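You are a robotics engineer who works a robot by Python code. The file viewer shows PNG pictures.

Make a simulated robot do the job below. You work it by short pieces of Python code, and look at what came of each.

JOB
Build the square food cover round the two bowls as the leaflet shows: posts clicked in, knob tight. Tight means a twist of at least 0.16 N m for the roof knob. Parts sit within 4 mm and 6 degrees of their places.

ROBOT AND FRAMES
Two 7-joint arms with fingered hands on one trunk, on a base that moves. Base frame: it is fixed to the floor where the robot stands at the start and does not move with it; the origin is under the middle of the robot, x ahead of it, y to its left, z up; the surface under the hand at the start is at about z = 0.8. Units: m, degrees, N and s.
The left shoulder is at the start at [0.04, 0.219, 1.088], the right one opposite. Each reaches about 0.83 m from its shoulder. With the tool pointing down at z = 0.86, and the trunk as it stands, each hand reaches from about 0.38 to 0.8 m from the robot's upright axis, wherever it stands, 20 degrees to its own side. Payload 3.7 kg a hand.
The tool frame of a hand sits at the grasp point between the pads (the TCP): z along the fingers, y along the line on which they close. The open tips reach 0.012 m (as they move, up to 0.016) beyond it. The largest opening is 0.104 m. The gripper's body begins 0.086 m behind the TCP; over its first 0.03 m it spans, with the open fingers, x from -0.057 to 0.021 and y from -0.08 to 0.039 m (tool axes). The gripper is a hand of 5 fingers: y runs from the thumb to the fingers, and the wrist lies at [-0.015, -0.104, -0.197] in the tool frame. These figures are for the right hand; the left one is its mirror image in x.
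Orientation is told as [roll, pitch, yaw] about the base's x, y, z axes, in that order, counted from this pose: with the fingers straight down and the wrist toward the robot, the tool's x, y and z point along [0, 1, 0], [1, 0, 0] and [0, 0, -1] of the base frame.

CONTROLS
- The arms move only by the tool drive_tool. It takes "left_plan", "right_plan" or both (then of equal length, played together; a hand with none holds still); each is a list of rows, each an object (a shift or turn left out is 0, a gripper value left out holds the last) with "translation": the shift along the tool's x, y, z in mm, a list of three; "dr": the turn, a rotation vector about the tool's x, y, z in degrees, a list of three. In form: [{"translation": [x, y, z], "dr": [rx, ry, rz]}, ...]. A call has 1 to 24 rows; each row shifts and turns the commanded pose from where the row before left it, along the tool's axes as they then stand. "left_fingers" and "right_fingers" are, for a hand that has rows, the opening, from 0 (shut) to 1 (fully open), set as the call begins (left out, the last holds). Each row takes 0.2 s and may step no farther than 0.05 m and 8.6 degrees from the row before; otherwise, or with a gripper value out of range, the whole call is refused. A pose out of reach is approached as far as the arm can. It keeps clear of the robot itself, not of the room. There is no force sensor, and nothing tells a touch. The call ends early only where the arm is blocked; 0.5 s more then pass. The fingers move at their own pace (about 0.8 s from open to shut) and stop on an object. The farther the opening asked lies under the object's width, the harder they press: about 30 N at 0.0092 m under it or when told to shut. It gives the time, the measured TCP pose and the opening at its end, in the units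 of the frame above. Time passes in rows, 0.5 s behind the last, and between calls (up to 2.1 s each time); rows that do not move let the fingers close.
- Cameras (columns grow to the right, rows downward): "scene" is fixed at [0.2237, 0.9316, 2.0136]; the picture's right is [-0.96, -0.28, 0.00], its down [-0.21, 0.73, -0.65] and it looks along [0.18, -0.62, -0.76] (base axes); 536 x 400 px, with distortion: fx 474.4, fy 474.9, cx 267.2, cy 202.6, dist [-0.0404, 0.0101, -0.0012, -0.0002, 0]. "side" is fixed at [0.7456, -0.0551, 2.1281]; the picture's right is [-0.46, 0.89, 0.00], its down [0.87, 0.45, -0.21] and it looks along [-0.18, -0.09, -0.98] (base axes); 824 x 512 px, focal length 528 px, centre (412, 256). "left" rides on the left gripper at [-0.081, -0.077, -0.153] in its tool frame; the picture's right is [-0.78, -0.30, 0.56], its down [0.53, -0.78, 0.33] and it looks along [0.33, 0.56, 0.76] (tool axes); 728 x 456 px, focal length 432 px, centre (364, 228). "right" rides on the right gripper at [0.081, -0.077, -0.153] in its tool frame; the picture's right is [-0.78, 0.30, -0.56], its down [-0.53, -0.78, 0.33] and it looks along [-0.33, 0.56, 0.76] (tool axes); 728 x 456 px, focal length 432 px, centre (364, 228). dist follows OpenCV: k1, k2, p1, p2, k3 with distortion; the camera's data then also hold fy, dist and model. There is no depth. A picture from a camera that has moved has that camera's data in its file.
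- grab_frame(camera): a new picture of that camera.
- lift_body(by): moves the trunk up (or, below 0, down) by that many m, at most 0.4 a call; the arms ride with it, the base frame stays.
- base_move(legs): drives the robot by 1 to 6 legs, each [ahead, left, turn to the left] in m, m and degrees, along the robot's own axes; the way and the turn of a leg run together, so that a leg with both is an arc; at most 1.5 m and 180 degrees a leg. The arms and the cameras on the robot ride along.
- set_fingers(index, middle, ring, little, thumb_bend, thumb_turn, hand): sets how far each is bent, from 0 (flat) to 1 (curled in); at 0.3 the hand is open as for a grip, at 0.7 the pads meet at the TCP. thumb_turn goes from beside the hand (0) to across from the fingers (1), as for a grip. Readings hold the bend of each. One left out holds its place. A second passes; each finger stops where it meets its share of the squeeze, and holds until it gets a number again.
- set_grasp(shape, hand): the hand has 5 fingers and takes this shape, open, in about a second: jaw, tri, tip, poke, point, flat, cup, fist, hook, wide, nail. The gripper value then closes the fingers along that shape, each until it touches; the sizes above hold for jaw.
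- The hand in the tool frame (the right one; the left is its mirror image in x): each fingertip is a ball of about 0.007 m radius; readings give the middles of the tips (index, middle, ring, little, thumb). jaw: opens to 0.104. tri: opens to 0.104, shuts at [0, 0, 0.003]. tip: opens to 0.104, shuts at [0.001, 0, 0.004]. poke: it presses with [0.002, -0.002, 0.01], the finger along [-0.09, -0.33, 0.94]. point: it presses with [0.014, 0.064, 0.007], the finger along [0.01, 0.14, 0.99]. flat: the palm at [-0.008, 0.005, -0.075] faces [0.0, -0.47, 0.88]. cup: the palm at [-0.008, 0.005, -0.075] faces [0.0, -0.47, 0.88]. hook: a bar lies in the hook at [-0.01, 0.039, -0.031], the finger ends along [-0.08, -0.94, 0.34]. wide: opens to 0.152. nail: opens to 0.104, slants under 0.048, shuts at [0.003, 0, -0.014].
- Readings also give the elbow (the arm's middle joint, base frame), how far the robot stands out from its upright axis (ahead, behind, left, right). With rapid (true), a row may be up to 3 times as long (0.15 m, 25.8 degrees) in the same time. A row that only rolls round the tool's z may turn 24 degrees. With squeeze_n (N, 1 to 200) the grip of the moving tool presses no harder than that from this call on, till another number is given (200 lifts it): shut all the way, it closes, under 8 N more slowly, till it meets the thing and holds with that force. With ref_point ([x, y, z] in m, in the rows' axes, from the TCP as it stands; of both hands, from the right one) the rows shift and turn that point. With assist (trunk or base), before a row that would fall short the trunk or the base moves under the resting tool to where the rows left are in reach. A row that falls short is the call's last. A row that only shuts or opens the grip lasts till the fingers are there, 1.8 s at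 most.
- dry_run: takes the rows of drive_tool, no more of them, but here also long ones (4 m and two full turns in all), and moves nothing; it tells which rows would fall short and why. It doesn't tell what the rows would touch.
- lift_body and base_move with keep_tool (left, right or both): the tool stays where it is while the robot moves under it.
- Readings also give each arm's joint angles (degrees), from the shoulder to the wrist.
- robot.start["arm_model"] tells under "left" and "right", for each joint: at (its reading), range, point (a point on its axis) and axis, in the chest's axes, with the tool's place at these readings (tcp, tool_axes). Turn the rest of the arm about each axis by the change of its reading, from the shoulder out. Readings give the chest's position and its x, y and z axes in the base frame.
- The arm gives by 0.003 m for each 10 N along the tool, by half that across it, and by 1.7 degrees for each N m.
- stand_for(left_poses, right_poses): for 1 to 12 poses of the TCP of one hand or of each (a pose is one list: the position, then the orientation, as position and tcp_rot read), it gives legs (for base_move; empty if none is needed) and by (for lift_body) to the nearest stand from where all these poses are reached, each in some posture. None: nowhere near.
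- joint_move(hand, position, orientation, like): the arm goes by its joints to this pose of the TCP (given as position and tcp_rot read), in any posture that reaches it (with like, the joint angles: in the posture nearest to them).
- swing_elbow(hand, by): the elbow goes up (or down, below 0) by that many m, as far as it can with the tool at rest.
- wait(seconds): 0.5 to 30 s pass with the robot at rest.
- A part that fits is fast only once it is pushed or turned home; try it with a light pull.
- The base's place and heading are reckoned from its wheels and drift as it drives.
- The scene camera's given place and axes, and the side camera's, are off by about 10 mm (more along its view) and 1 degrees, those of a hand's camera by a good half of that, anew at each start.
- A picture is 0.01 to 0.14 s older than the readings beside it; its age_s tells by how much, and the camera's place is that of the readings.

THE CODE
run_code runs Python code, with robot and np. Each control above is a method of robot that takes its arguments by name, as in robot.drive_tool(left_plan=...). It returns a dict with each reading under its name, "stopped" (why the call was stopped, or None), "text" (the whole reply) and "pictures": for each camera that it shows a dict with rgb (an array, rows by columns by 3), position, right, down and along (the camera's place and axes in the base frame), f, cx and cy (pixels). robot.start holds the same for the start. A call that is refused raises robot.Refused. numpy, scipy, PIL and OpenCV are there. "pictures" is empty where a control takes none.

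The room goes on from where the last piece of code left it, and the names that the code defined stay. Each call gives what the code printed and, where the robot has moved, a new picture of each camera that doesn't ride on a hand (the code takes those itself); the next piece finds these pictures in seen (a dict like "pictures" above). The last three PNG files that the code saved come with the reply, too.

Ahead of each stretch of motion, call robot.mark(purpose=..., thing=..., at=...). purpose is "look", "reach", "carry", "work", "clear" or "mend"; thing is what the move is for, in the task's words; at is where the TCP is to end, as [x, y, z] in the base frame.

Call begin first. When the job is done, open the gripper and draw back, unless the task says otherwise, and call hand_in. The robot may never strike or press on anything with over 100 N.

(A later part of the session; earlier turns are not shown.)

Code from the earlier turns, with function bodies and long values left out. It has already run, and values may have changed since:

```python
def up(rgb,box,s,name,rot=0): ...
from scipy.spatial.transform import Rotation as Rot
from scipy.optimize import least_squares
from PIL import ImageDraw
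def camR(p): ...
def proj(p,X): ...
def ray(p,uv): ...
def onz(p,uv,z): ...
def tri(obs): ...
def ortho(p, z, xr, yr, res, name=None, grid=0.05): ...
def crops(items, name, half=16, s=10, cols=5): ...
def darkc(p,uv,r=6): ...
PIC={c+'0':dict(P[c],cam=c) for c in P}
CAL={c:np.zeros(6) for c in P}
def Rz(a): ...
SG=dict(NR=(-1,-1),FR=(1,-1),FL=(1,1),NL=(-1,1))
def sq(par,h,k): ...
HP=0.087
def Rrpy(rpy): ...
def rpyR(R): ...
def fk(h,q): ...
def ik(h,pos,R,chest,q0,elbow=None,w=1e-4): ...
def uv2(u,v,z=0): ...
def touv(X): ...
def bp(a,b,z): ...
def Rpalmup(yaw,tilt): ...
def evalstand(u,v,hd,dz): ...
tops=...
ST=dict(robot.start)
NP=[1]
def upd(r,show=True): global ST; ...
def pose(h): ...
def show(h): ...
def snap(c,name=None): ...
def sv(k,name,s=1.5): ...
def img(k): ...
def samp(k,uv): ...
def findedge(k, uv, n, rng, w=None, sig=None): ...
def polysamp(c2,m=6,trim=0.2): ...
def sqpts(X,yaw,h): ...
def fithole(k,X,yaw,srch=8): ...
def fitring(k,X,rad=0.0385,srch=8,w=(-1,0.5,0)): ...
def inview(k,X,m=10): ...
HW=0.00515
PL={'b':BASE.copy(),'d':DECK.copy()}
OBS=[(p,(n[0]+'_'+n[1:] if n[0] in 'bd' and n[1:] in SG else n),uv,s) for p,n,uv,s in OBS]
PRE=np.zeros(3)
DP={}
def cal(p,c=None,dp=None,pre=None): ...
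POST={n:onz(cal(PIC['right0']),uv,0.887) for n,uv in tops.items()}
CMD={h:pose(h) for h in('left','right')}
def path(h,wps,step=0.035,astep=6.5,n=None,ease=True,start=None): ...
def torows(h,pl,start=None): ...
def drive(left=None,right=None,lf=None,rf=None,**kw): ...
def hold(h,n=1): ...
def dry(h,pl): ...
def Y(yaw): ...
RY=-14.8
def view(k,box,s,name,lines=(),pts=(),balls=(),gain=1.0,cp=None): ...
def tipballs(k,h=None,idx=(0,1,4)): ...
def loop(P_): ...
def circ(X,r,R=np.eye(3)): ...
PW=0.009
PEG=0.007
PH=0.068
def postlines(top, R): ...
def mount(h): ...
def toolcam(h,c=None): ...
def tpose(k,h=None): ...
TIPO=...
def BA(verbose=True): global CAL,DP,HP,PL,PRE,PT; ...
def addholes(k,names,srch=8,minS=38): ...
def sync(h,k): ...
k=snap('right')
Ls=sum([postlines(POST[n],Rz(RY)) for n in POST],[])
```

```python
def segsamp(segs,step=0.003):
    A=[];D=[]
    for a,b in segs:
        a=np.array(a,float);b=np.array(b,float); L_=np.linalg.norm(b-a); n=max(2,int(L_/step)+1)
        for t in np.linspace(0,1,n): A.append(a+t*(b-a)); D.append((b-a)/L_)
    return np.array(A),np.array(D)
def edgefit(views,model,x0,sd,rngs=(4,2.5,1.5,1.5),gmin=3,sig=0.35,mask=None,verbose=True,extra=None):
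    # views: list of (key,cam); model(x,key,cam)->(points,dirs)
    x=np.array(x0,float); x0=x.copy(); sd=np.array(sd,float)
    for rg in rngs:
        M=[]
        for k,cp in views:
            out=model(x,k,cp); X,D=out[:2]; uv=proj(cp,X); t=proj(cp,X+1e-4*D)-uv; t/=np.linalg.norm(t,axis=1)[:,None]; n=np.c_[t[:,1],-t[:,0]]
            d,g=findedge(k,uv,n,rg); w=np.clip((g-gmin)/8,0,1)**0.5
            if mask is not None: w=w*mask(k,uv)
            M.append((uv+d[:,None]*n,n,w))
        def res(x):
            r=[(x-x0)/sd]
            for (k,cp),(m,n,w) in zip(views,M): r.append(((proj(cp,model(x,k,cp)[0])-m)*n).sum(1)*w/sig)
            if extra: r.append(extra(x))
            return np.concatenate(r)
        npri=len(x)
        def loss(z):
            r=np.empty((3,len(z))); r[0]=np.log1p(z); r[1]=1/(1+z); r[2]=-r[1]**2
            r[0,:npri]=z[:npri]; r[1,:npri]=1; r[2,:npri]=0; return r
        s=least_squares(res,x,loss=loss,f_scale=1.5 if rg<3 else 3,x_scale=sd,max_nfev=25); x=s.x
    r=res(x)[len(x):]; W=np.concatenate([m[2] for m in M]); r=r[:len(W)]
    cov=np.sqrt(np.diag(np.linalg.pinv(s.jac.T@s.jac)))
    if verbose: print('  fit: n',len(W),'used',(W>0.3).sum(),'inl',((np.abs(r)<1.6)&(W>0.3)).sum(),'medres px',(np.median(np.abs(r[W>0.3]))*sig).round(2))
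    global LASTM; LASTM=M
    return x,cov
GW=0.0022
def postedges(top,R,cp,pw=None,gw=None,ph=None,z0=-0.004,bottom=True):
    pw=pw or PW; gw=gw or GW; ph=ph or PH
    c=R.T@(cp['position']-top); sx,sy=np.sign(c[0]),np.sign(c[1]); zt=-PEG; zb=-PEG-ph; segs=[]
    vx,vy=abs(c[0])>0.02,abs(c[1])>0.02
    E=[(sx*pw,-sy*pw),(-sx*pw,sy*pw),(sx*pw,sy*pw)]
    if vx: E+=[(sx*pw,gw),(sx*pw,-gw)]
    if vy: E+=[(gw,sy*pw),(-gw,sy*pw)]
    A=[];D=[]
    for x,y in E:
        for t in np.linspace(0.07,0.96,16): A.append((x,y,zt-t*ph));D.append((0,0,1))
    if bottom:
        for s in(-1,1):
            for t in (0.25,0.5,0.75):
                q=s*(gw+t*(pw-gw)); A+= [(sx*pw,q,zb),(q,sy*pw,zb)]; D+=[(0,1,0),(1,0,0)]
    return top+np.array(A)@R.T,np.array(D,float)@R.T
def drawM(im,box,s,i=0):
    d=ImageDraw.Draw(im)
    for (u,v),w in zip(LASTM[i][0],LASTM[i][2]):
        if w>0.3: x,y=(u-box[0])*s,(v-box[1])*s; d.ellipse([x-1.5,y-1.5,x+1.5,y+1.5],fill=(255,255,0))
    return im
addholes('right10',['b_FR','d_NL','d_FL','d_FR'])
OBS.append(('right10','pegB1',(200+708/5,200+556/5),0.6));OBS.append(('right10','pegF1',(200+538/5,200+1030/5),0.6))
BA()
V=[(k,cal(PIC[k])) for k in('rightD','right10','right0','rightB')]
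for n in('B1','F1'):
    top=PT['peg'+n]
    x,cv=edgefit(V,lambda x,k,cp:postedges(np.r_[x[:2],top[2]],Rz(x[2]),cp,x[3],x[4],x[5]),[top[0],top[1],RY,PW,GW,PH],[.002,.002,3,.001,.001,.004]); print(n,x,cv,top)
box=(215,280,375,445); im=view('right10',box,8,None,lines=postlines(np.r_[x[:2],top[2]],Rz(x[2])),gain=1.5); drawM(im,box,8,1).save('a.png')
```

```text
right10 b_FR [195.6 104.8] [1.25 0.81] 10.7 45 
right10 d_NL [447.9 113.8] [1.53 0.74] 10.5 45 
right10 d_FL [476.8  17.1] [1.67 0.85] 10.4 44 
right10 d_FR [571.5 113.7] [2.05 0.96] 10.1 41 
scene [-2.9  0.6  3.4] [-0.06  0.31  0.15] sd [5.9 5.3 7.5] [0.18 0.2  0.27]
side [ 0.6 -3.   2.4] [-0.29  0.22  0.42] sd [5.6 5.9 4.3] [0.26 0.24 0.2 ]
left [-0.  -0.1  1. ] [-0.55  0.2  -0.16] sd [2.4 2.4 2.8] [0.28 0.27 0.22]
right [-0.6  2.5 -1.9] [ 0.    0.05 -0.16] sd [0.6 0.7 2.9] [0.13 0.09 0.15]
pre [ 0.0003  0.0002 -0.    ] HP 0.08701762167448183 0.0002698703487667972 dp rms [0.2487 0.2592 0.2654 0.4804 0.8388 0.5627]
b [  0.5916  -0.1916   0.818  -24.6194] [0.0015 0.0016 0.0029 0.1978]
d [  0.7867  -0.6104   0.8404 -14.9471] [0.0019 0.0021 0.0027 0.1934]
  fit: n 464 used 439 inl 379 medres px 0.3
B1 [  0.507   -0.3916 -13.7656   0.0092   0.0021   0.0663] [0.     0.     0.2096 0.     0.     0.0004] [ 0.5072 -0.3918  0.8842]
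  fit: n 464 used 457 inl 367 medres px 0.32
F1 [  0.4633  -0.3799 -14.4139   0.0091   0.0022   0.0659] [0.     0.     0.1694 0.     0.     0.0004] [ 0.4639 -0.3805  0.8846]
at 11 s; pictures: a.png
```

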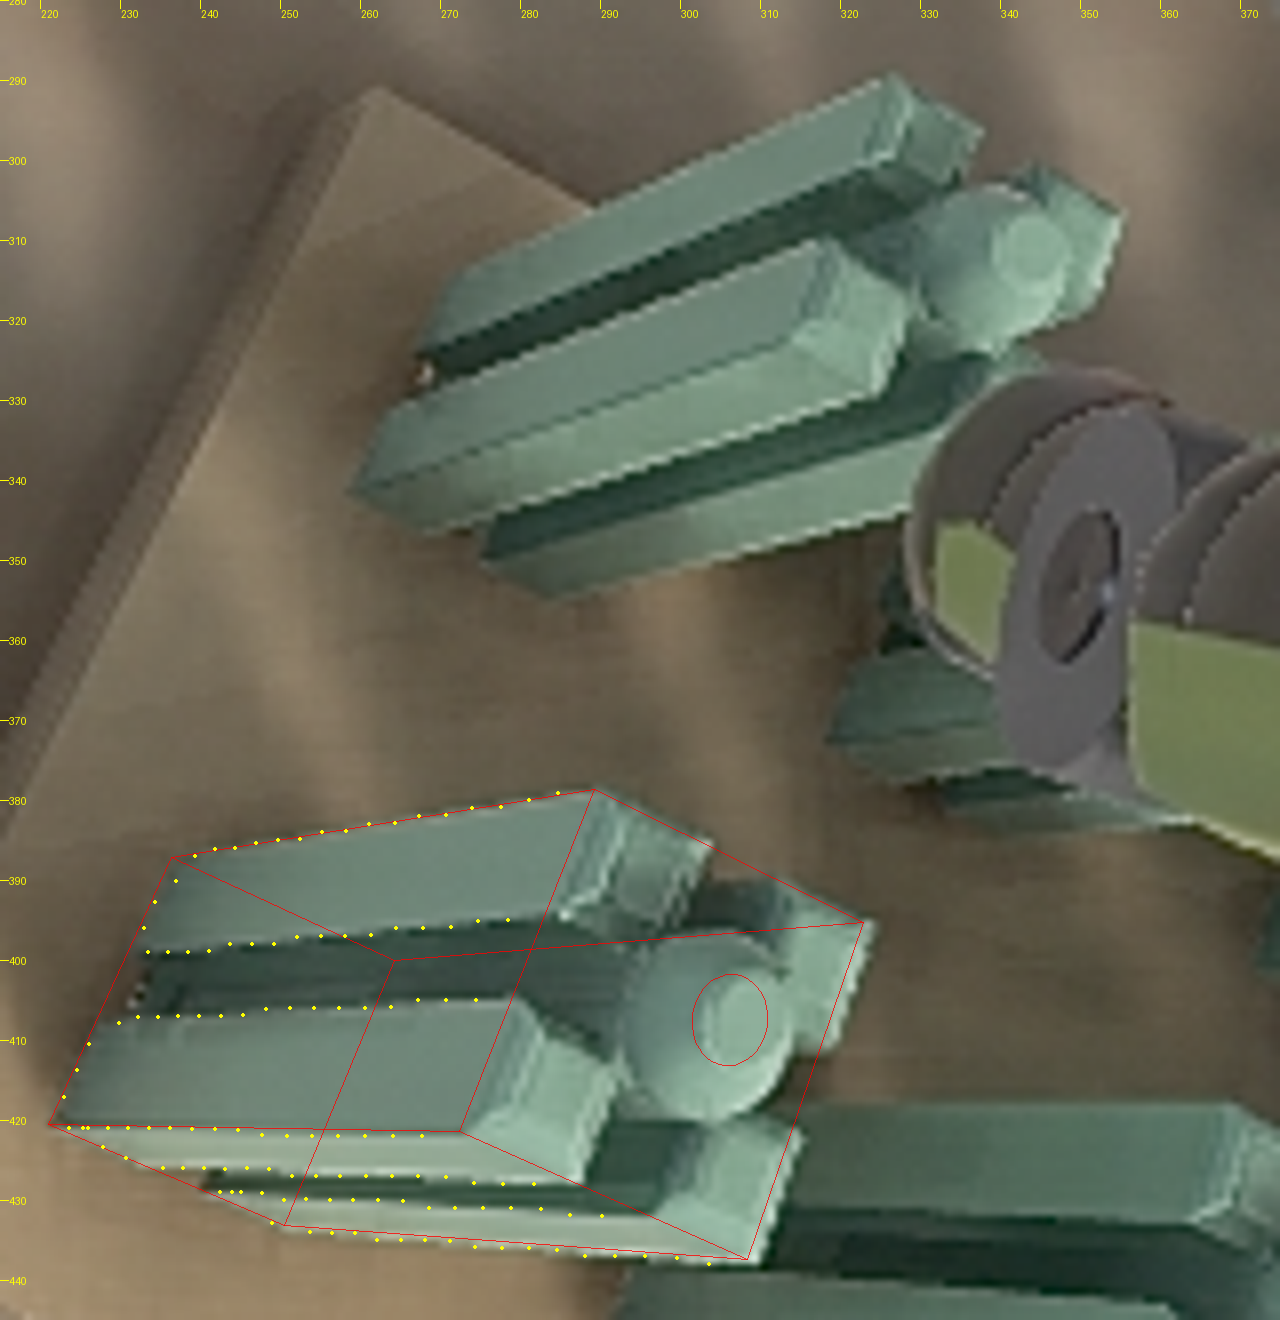

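```python
PW=0.0091;GW=0.00215;PH=0.066
k=snap('right'); print(k,ST['clock'],tpose(k)[0]-CMD['right'][0],rpyR(tpose(k)[1])); show('right')
for n in ['b_FR','d_NL']: print(fithole(k,PT[n],PL[n[0]][3],8),fithole('right10',PT[n],PL[n[0]][3],8))
print(PIC[k]['position'],PIC['right10']['position'])
```

```text
right11 11.1 [-0.0006  0.0012  0.0032] [ -0.1439  -0.2002 -15.0521]
right t 11.1 pos [ 0.5075 -0.3894  0.9068] uv [ 0.5888 -0.2499  0.9068] rpy [0.0, -0.2, -15.0] gap 0.023 
   q [13.1, 85.9, -22.2, 116.1, 60.6, -52.1, 37.3] elbow uv [ 0.2169 -0.3855  1.1397] chest z 1.1657
   bend [0.6, 0.6, 0.95, 0.96, 0.61, 1.0] tips [[9.1, 20.4, 3.9], [-7.9, 20.3, 3.9], [-25.6, -6.9, -54.6], [-37.1, -7.4, -60.4], [-0.7, -20.9, 2.4]]
(array([195.5787, 104.7763]), np.float64(0.005320023992395699), np.float64(45.0)) (array([195.5786, 104.7703]), np.float64(0.005326482826732574), np.float64(45.0))
(array([447.9087, 113.7667]), np.float64(0.00521815446897243), np.float64(45.0)) (array([447.9112, 113.7687]), np.float64(0.005217740017695474), np.float64(45.0))
[ 0.4531 -0.2921  1.0594] [ 0.4531 -0.2921  1.0594]
at 11 s; pictures: none, as the robot has not moved
```

```python
POST['B1'][:2]=[0.5070,-0.3916]
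sync('right','right10')
tg=np.r_[POST['B1'][:2],0.868]+Y(-14)@np.array([-0.0003,0,0])
drive(right=path('right',[(tg,Y(-14))],step=0.018))
k=snap('right'); print(k,tpose(k)[0]-CMD['right'][0],rpyR(tpose(k)[1]))
def fitpost(k,top,R,sdp=(.002,.002,.002),sdr=(0.1,0.1,2),cp=None,verbose=True,mask=None,rngs=(4,2.5,1.5,1.5)):
    cp=cp or cal(PIC[k]); f=lambda x:(top+x[:3],Rot.from_rotvec(np.radians(x[3:])).as_matrix()@R)
    x,cv=edgefit([(k,cp)],lambda x,k,cp:postedges(*f(x),cp),np.zeros(6),list(sdp)+list(sdr),verbose=verbose,mask=mask,rngs=rngs)
    return f(x)+(cv,)
top,R,cv=fitpost(k,POST['B1'],Rz(-14),sdp=(.002,.002,.0005)); p,Rt=tpose(k); print('post top in tool',Rt.T@(top-p)*1000,top-POST['B1'])
box=(260,210,440,390); im=view(k,box,7,None,lines=postlines(top,R),balls=tipballs(k),gain=1.5); drawM(im,box,7).save('a.png')
```

```text
right 4 rows; meas-cmd mm [-0.9 -1.4 -0.9] deg [ 0.22  0.05 -0.  ] gap 0.023 elbow [ 0.215 -0.381  1.12 ]
right12 [-0.0014  0.0002  0.0002] [  0.1111   0.0976 -13.9052]
  fit: n 124 used 120 inl 109 medres px 0.11
post top in tool [  1.2611   1.1611 -16.0214] [-0.      0.0008  0.0003]
at 12 s; pictures: scene, side, a.png
```

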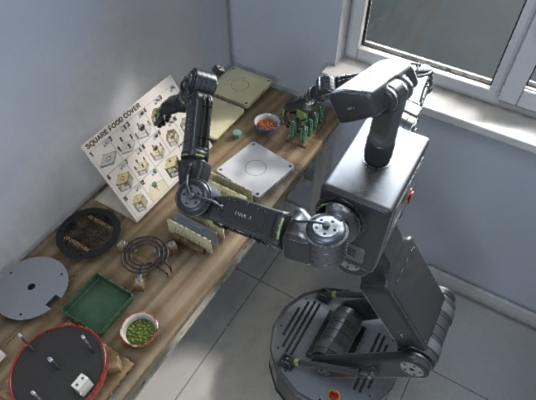

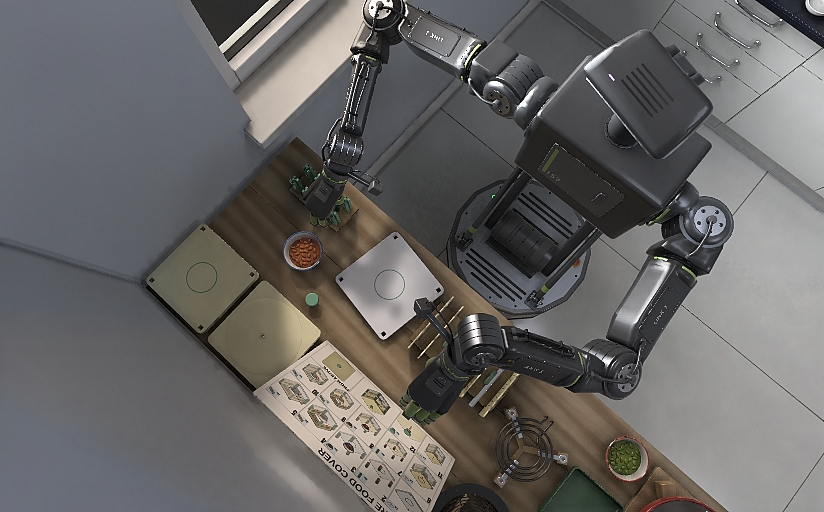

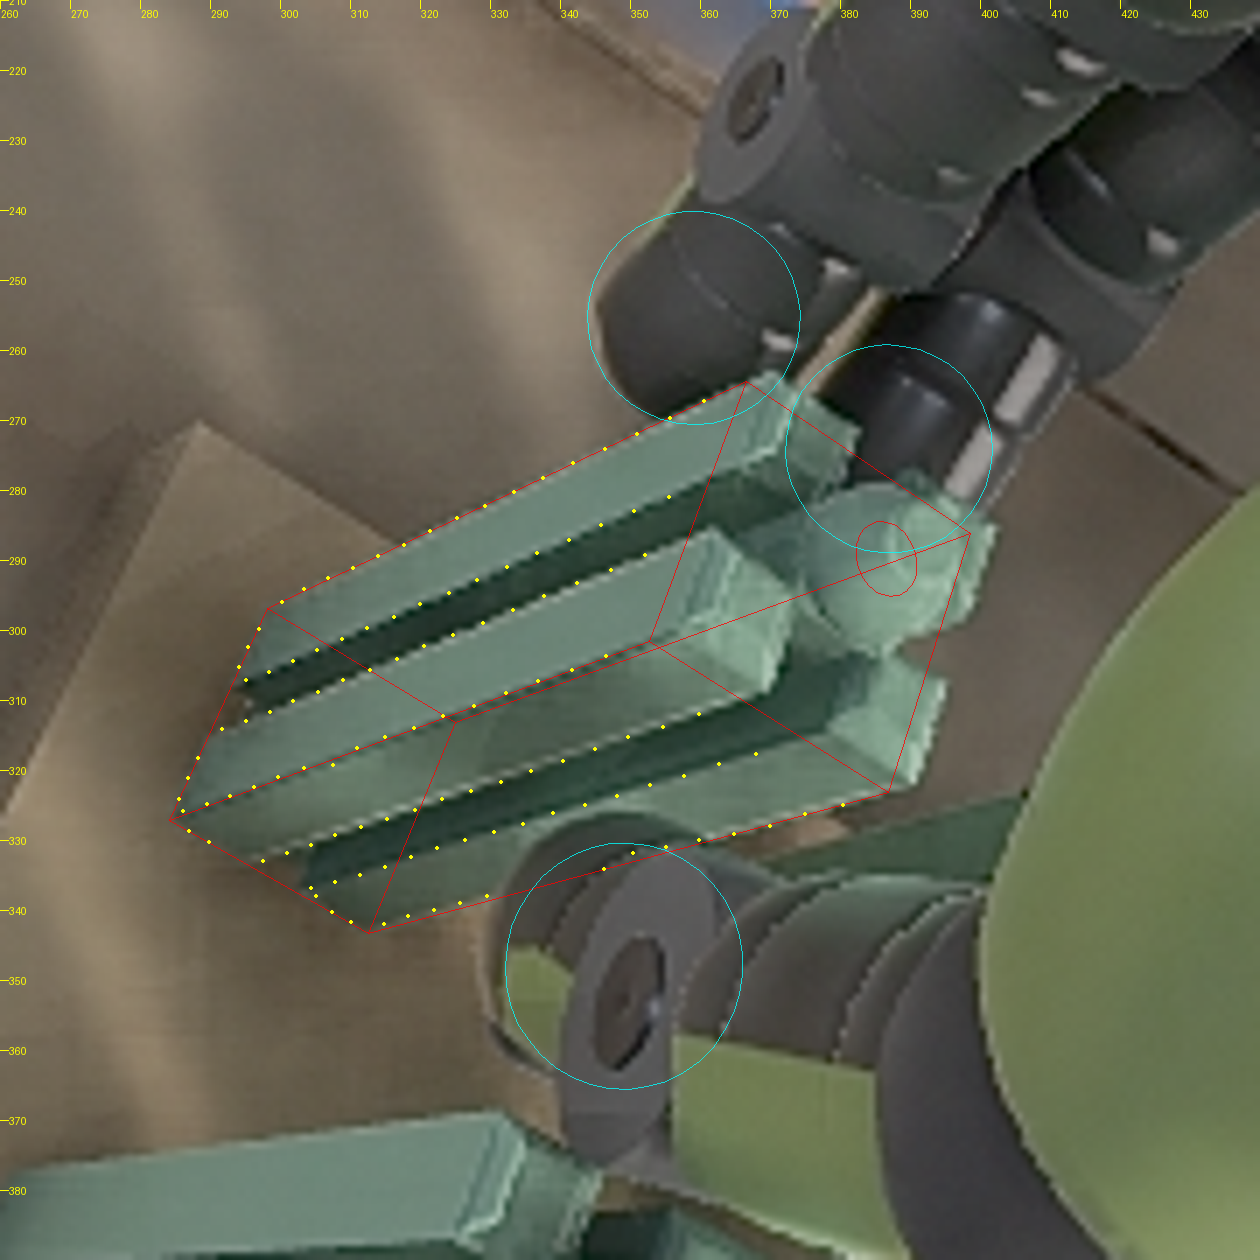

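```python
p,R=CMD['right']; tg=p+R@np.array([0.0008,0.001,0])
drive(right=[(tg,R)]*3,rf=0.0); show('right')
k=snap('right'); p,Rt=tpose(k)
top,R,cv=fitpost(k,POST['B1'],Rz(-14),sdp=(.002,.002,.0005),sdr=(2,2,2)); print('post top in tool',Rt.T@(top-p)*1000,top-POST['B1'],Rot.from_matrix(R).as_euler('xyz',degrees=True))
box=(260,210,440,390); im=view(k,box,7,None,lines=postlines(top,R),balls=tipballs(k),gain=1.5); drawM(im,box,7).save('a.png')
INH=(Rt.T@(top-p),Rt.T@R)
```

```text
right 3 rows; meas-cmd mm [ 0.1  0.8 -0.7] deg [ 0.19 -0.05  0.  ] gap 0.0082 elbow [ 0.221 -0.377  1.119]
right t 13.3 pos [ 0.5082 -0.3906  0.8673] uv [ 0.5898 -0.2509  0.8673] rpy [0.2, 0.0, -14.0] gap 0.0082 
   q [10.4, 82.5, -24.6, 113.5, 56.0, -48.2, 36.6] elbow uv [ 0.2212 -0.3772  1.1193] chest z 1.1656
   bend [0.66, 0.71, 0.97, 0.98, 0.67, 1.0] tips [[9.2, 11.1, 4.2], [-9.3, 5.8, 1.4], [-25.2, -7.0, -58.6], [-35.7, -7.9, -65.5], [-1.8, -7.6, 0.0]]
  fit: n 124 used 49 inl 28 medres px 0.49
post top in tool [ -0.519    3.0156 -16.9924] [ 0.0022 -0.0009 -0.0001] [-0.5012  0.4161 -7.3368]
at 13 s; pictures: scene, side, a.png
```

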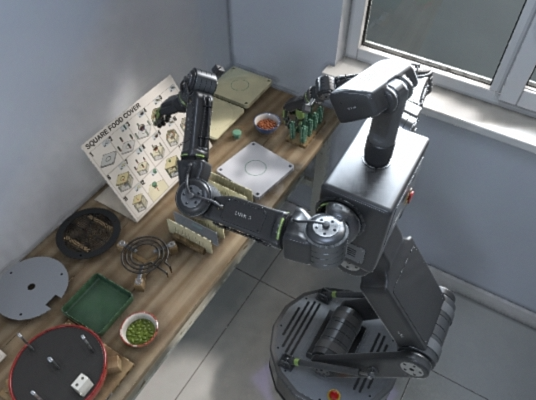

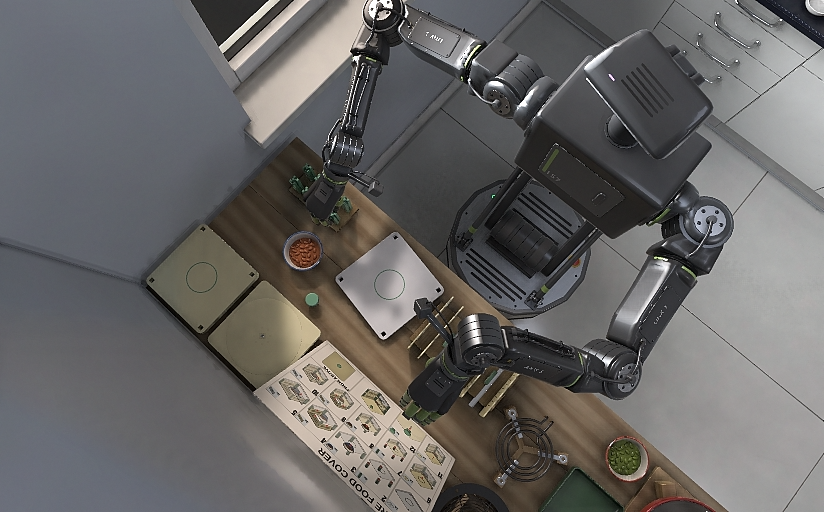

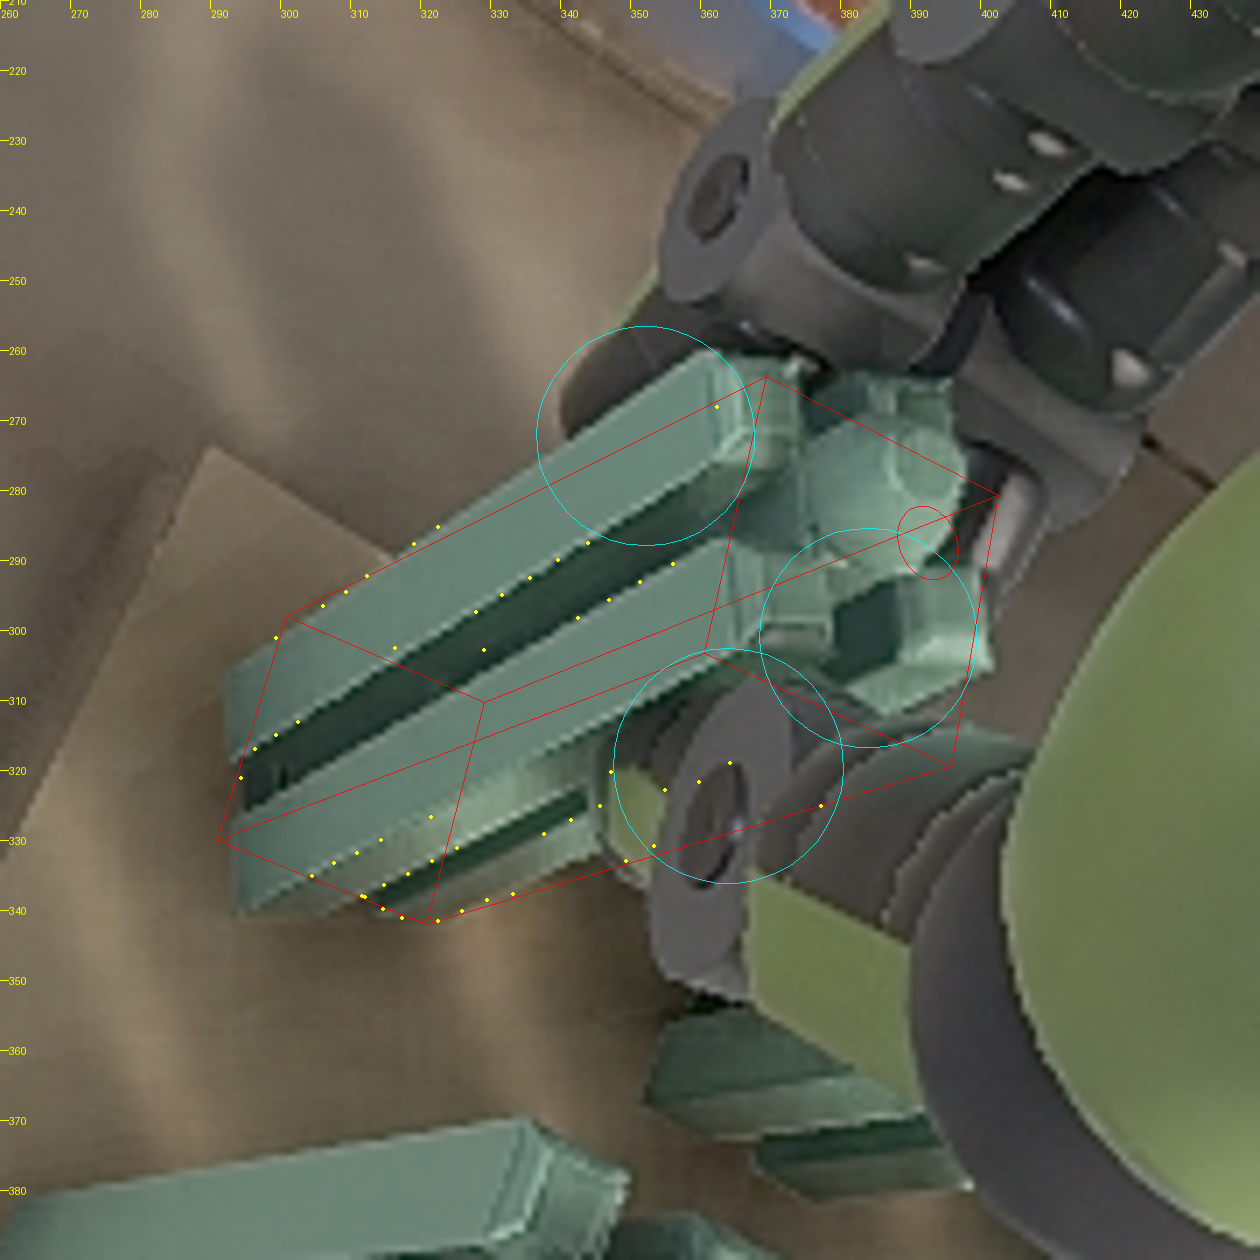

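```python
def pnp(k,obj,uvs,top,R,cp=None):
    cp=cp or cal(PIC[k]); obj=np.array(obj,float); f=lambda x:(top+x[:3],Rot.from_rotvec(x[3:]).as_matrix()@R)
    s=least_squares(lambda x:np.r_[(proj(cp,f(x)[0]+obj@f(x)[1].T)-uvs).ravel(),x[:3]/0.005,x[3:]/0.5],np.zeros(6)); print('pnp res',s.fun[:-6].round(1)); return f(s.x)
k13=k
zt,zb=-PEG,-PEG-PH
top,R=pnp(k,[(0,0,0),(PW,PW,zt),(-PW,PW,zt),(PW,PW,zb),(-PW,PW,zb),(-PW,-PW,zb)],[(393,277),(361.5,260.5),(362,303),(292,307),(294,341),(319,341)],POST['B1'],Rz(-14))
top,R,cv=fitpost(k,top,R,sdp=(.002,.002,.002),sdr=(2,2,4)); print('post top in tool',Rt.T@(top-p)*1000,top-POST['B1'],Rot.from_matrix(R).as_euler('xyz',degrees=True),cv)
print('bottom shift',top+R@[0,0,zb]-(POST['B1']+[0,0,zb]))
for X,_ in tipballs(k): print('tip in post',R.T@(X-top)*1000)
box=(260,210,440,390); im=view(k,box,7,None,lines=postlines(top,R),balls=tipballs(k),gain=1.5); drawM(im,box,7).save('a.png'); sv(k,'b.png',2)
up(seen['scene']['rgb'],(270,70,350,150),12,'c.png')
```

```text
pnp res [-2.4  1.3 -0.3  0.   2.6 -0.9 -0.7 -1.2 -2.6 -0.7  3.4  1.5]
  fit: n 124 used 110 inl 107 medres px 0.08
post top in tool [  3.1442   4.9049 -17.6745] [0.005  0.0022 0.0006] [-0.6807  4.9213 11.9781] [0.0004 0.0004 0.0008 0.5644 0.4379 0.2266]
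bottom shift [-0.001   0.      0.0009]
tip in post [ 10.101    3.0262 -21.0323]
tip in post [ -2.9427 -11.3223 -19.5612]
tip in post [-11.8101   1.2675 -18.7648]
at 13 s; pictures: a.png, b.png, c.png
```

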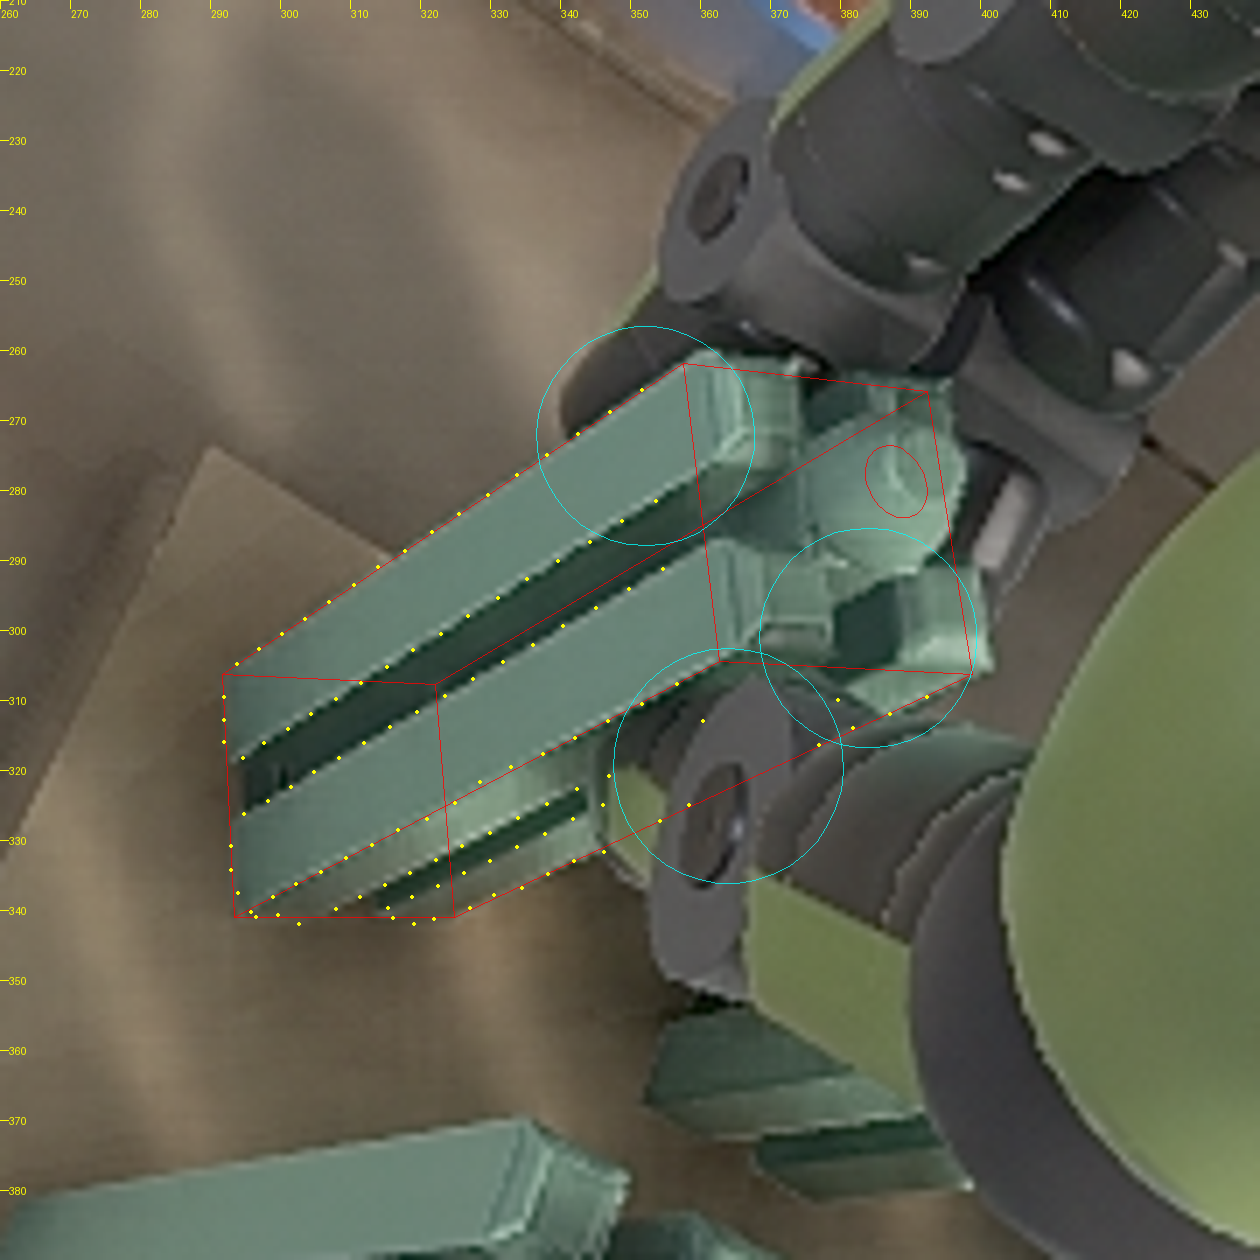

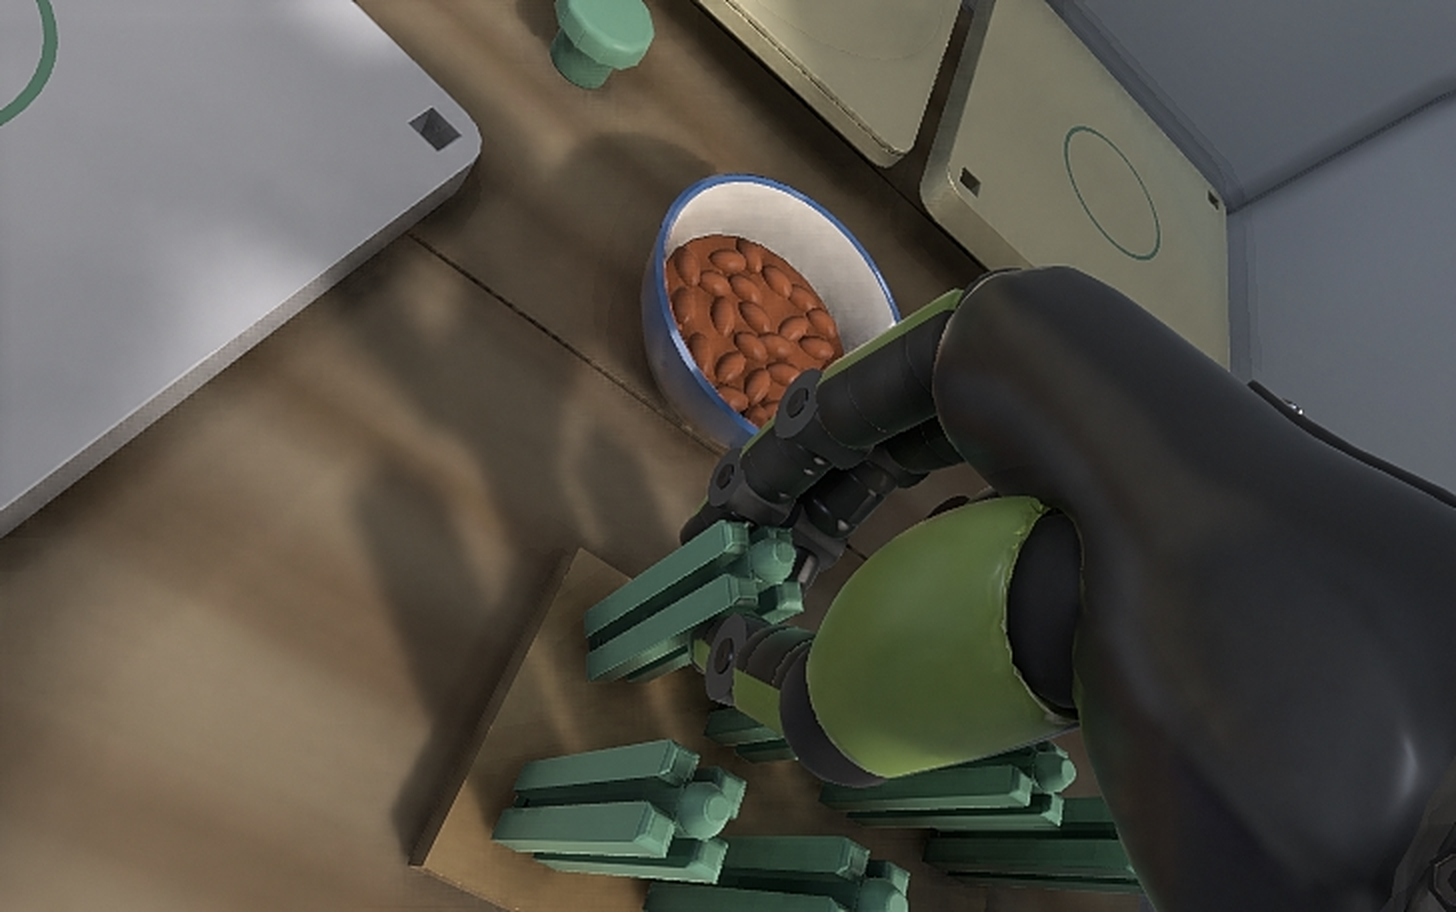

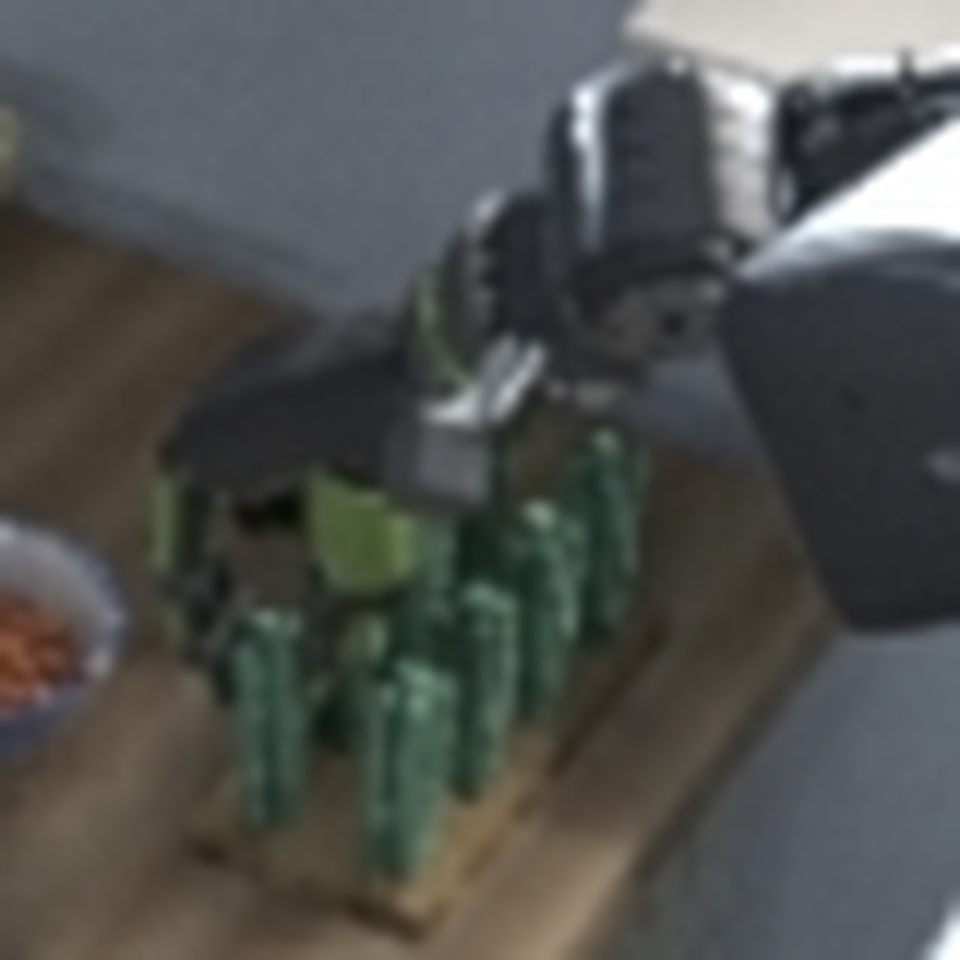

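```python
INH=(Rt.T@(top-p),Rt.T@R)
def tool_for(objp,objR,inh):
    Rt=objR@inh[1].T; return objp-Rt@inh[0],Rt
ZB=PEG+PH
CMD['right']=(p,Rt)
hole=PT['b_FR']; BY=PL['b'][3]
ax=R[:,2]
w1=tool_for(top+0.02*ax,R,INH)
w2=tool_for(top+np.array([0,0.008,0.05]),Rz(5),INH)
w3=tool_for(hole+[0,0,ZB+0.042],Rz(BY),INH); print(rpyR(w3[1]))
robot.mark(purpose='carry',thing='post',at=list(tool_for(hole+[0,0,ZB],Rz(BY),INH)[0]))
pl=path('right',[w1],step=0.012,ease=False); pl+=path('right',[w2,w3],step=0.03,start=pl[-1])
drive(right=pl); show('right')
k=snap('right'); p,Rt=tpose(k); print(k,p-CMD['right'][0])
top,R,cv=fitpost(k,p+Rt@INH[0],Rt@INH[1],sdp=(.002,.002,.002),sdr=(3,3,4),rngs=(6,4,2.5,1.5,1.5)); print('post top in tool',Rt.T@(top-p)*1000,Rot.from_matrix(R).as_euler('xyz',degrees=True),cv)
box=(230,230,440,400); im=view(k,box,6,None,lines=postlines(top,R)+[loop(sqpts(hole,BY,HW))],gain=1.2); drawM(im,box,6).save('a.png'); sv(k,'b.png',2)
snap('scene'); c=proj(cal(PIC['scene0']),top-[0,0,0.04]); up(PIC[f'scene{NP[0]-1}']['rgb'],(int(c[0])-30,int(c[1])-30,int(c[0])+30,int(c[1])+30),14,'c.png')
```

```text
[  2.8952  -4.1766 -50.6565]
right 10 rows; meas-cmd mm [ 1.1 -0.1  2.1] deg [-0.19  0.35  0.13] gap 0.0003 elbow [ 0.371 -0.267  0.995]
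right t 15.8 pos [ 0.6316 -0.3057  0.917 ] uv [ 0.688  -0.1378  0.917 ] rpy [2.5, -4.1, -50.5] gap 0.0003 
   q [43.0, 41.1, -37.4, 108.0, 19.7, -100.3, 68.8] elbow uv [ 0.3713 -0.2667  0.9953] chest z 1.1656
   bend [0.64, 0.72, 1.0, 1.0, 0.71, 1.0] tips [[9.8, 10.5, 6.0], [-9.5, 0.3, 2.2], [-25.9, -3.9, -66.6], [-36.7, -5.8, -70.0], [-1.5, -4.2, 0.9]]
right14 [ 0.0004 -0.0009  0.0001]
  fit: n 124 used 63 inl 34 medres px 0.49
post top in tool [  5.7779   1.3513 -19.3849] [ -5.7826  -4.031  -20.2834] [0.0001 0.0009 0.0016 1.0869 0.1329 0.6026]
at 16 s; pictures: scene, side, a.png, b.png, c.png
```

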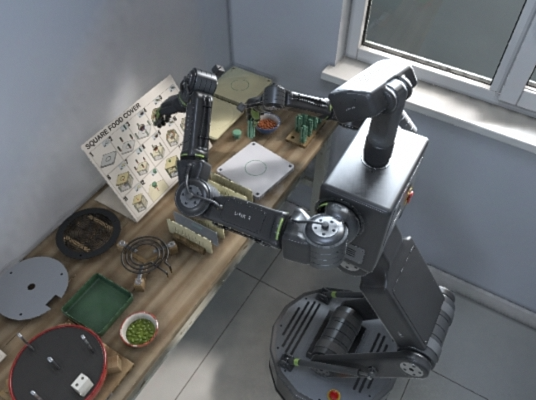

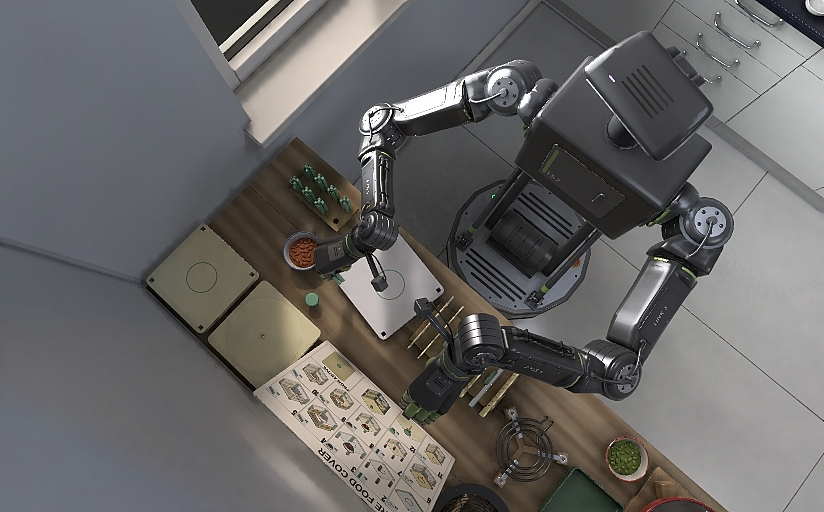

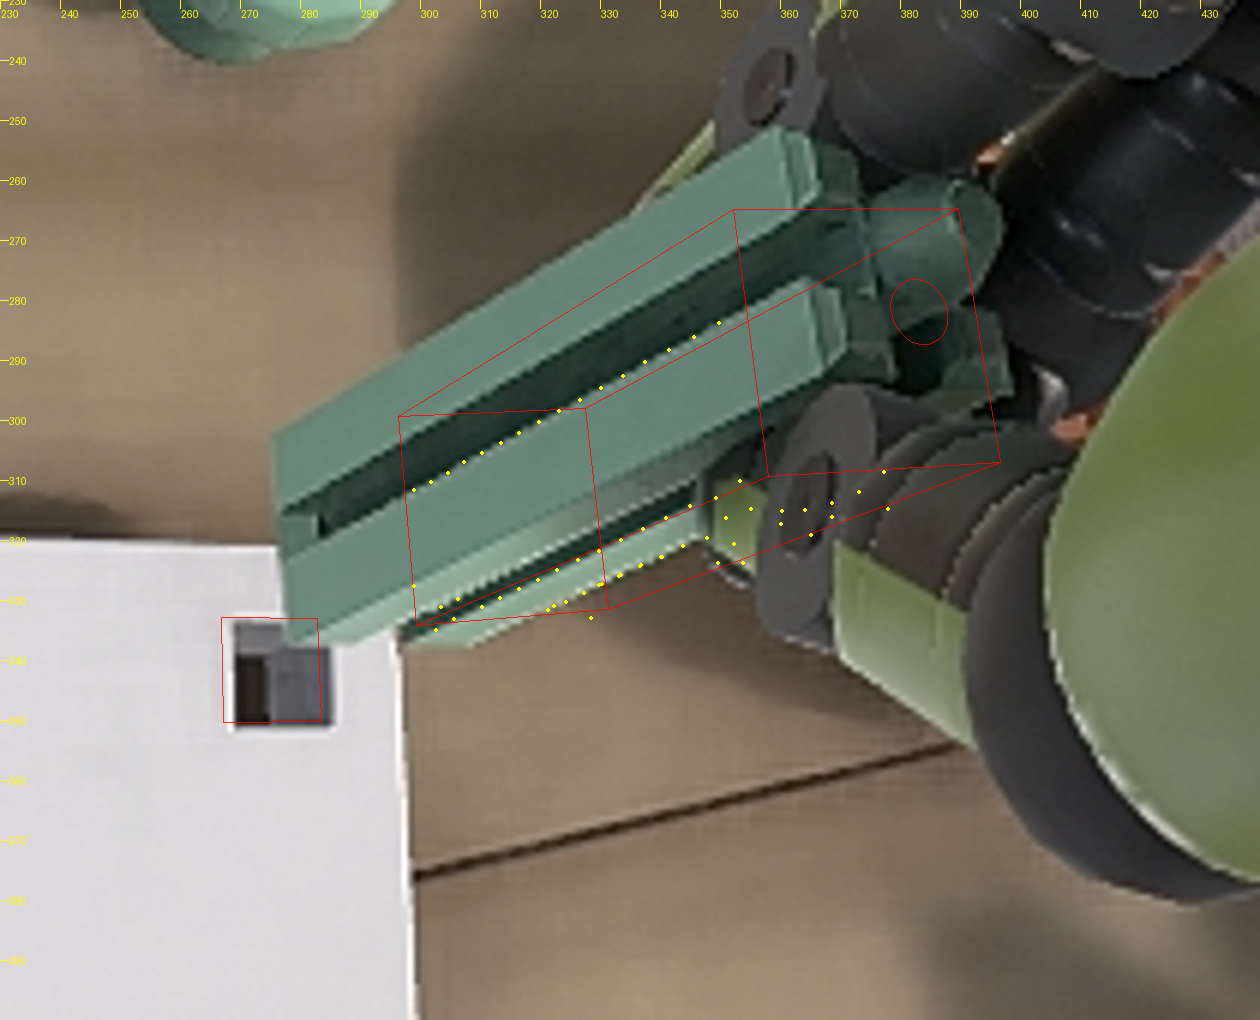

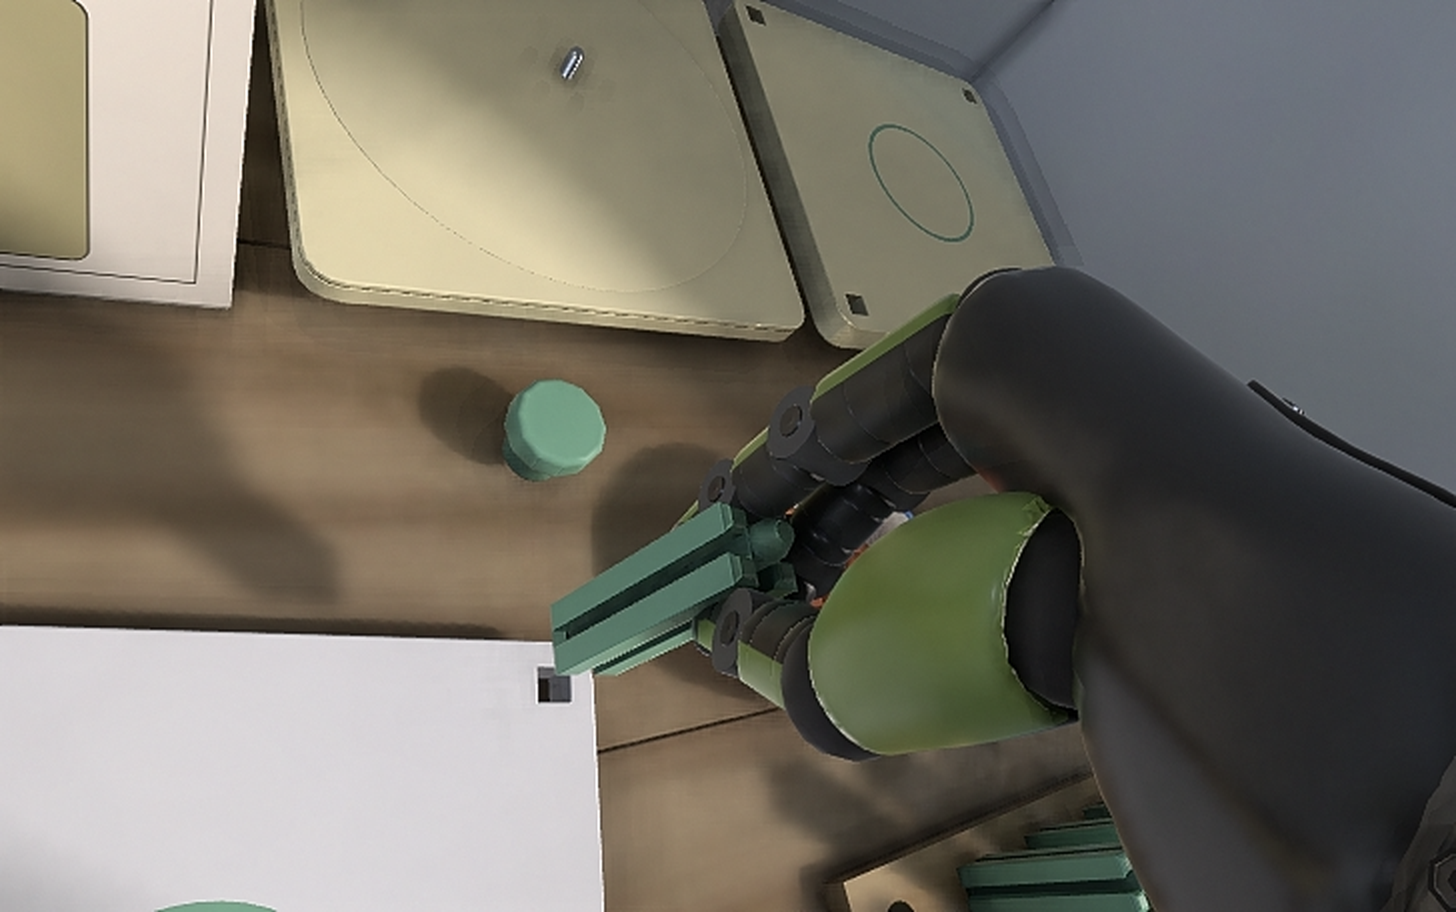

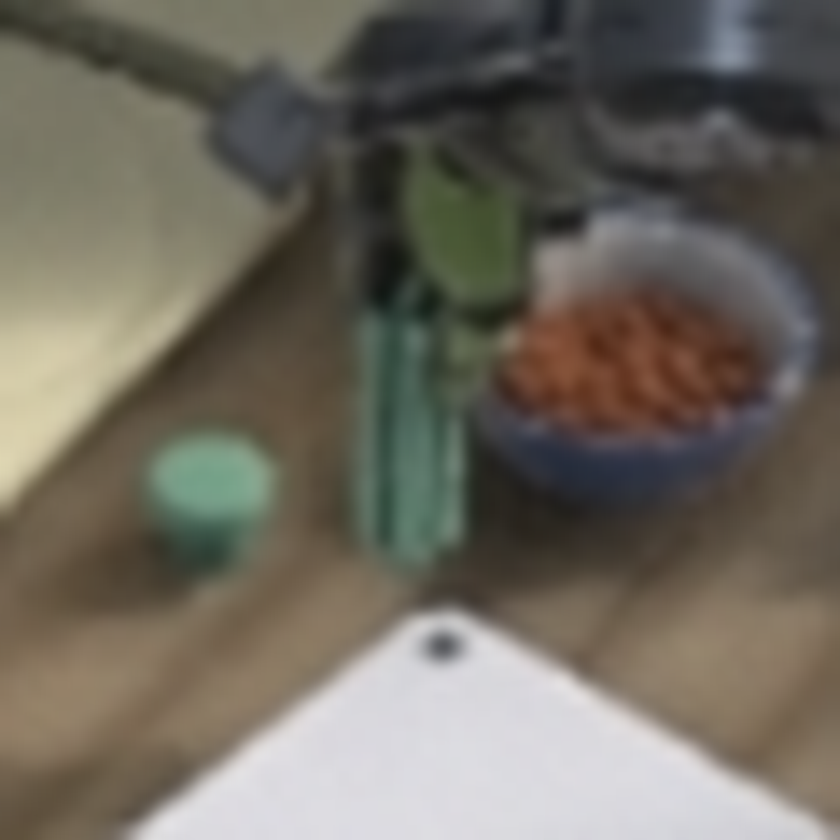

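```python
k14=k
top,R=pnp(k,[(0,0,0),(PW,PW,zt),(-PW,PW,zt),(PW,PW,zb),(-PW,PW,zb),(-PW,-PW,zb)],[(390,268),(358.5,251.5),(365,293),(275.3,302.5),(277.8,337.3),(307.5,337.5)],p+Rt@INH[0],Rt@INH[1])
top,R,cv=fitpost(k,top,R,sdp=(.002,.002,.002),sdr=(3,3,4)); print('post top in tool',Rt.T@(top-p)*1000,Rot.from_matrix(R).as_euler('xyz',degrees=True),cv)
for X,_ in tipballs(k): print('tip in post',R.T@(X-top)*1000)
print('bottom-hole',(top+R@[0,0,zb]-hole)*1000)
box=(260,230,420,360); im=view(k,box,8,None,lines=postlines(top,R)+[loop(sqpts(hole,BY,HW))],balls=tipballs(k),gain=1.2); drawM(im,box,8).save('a.png')
addholes(k,['d_NL','d_FL','d_FR'])
up(seen['side']['rgb'],(320,195,360,235),20,'b.png')
```

```text
pnp res [-0.6  0.2 -0.1 -0.1  0.5  0.  -0.3 -0.6 -0.1  0.   0.5  0.5]
  fit: n 124 used 118 inl 107 medres px 0.12
post top in tool [  4.255    9.4749 -16.372 ] [  7.9108   2.4504 -22.1036] [0.0001 0.0008 0.0007 0.919  0.0701 0.2507]
tip in post [  6.2736   1.4293 -22.1563]
tip in post [-12.1835 -10.4194 -19.0078]
tip in post [-12.5162  -1.155  -18.9857]
bottom-hole [ 5.3566  6.7775 41.9478]
right14 d_NL [428.5 152.4] [0.46 1.13] 10.4 45 
right14 d_FR [484.6  48. ] [0.01 1.04] 10.3 40
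at 16 s; pictures: a.png, b.png
```

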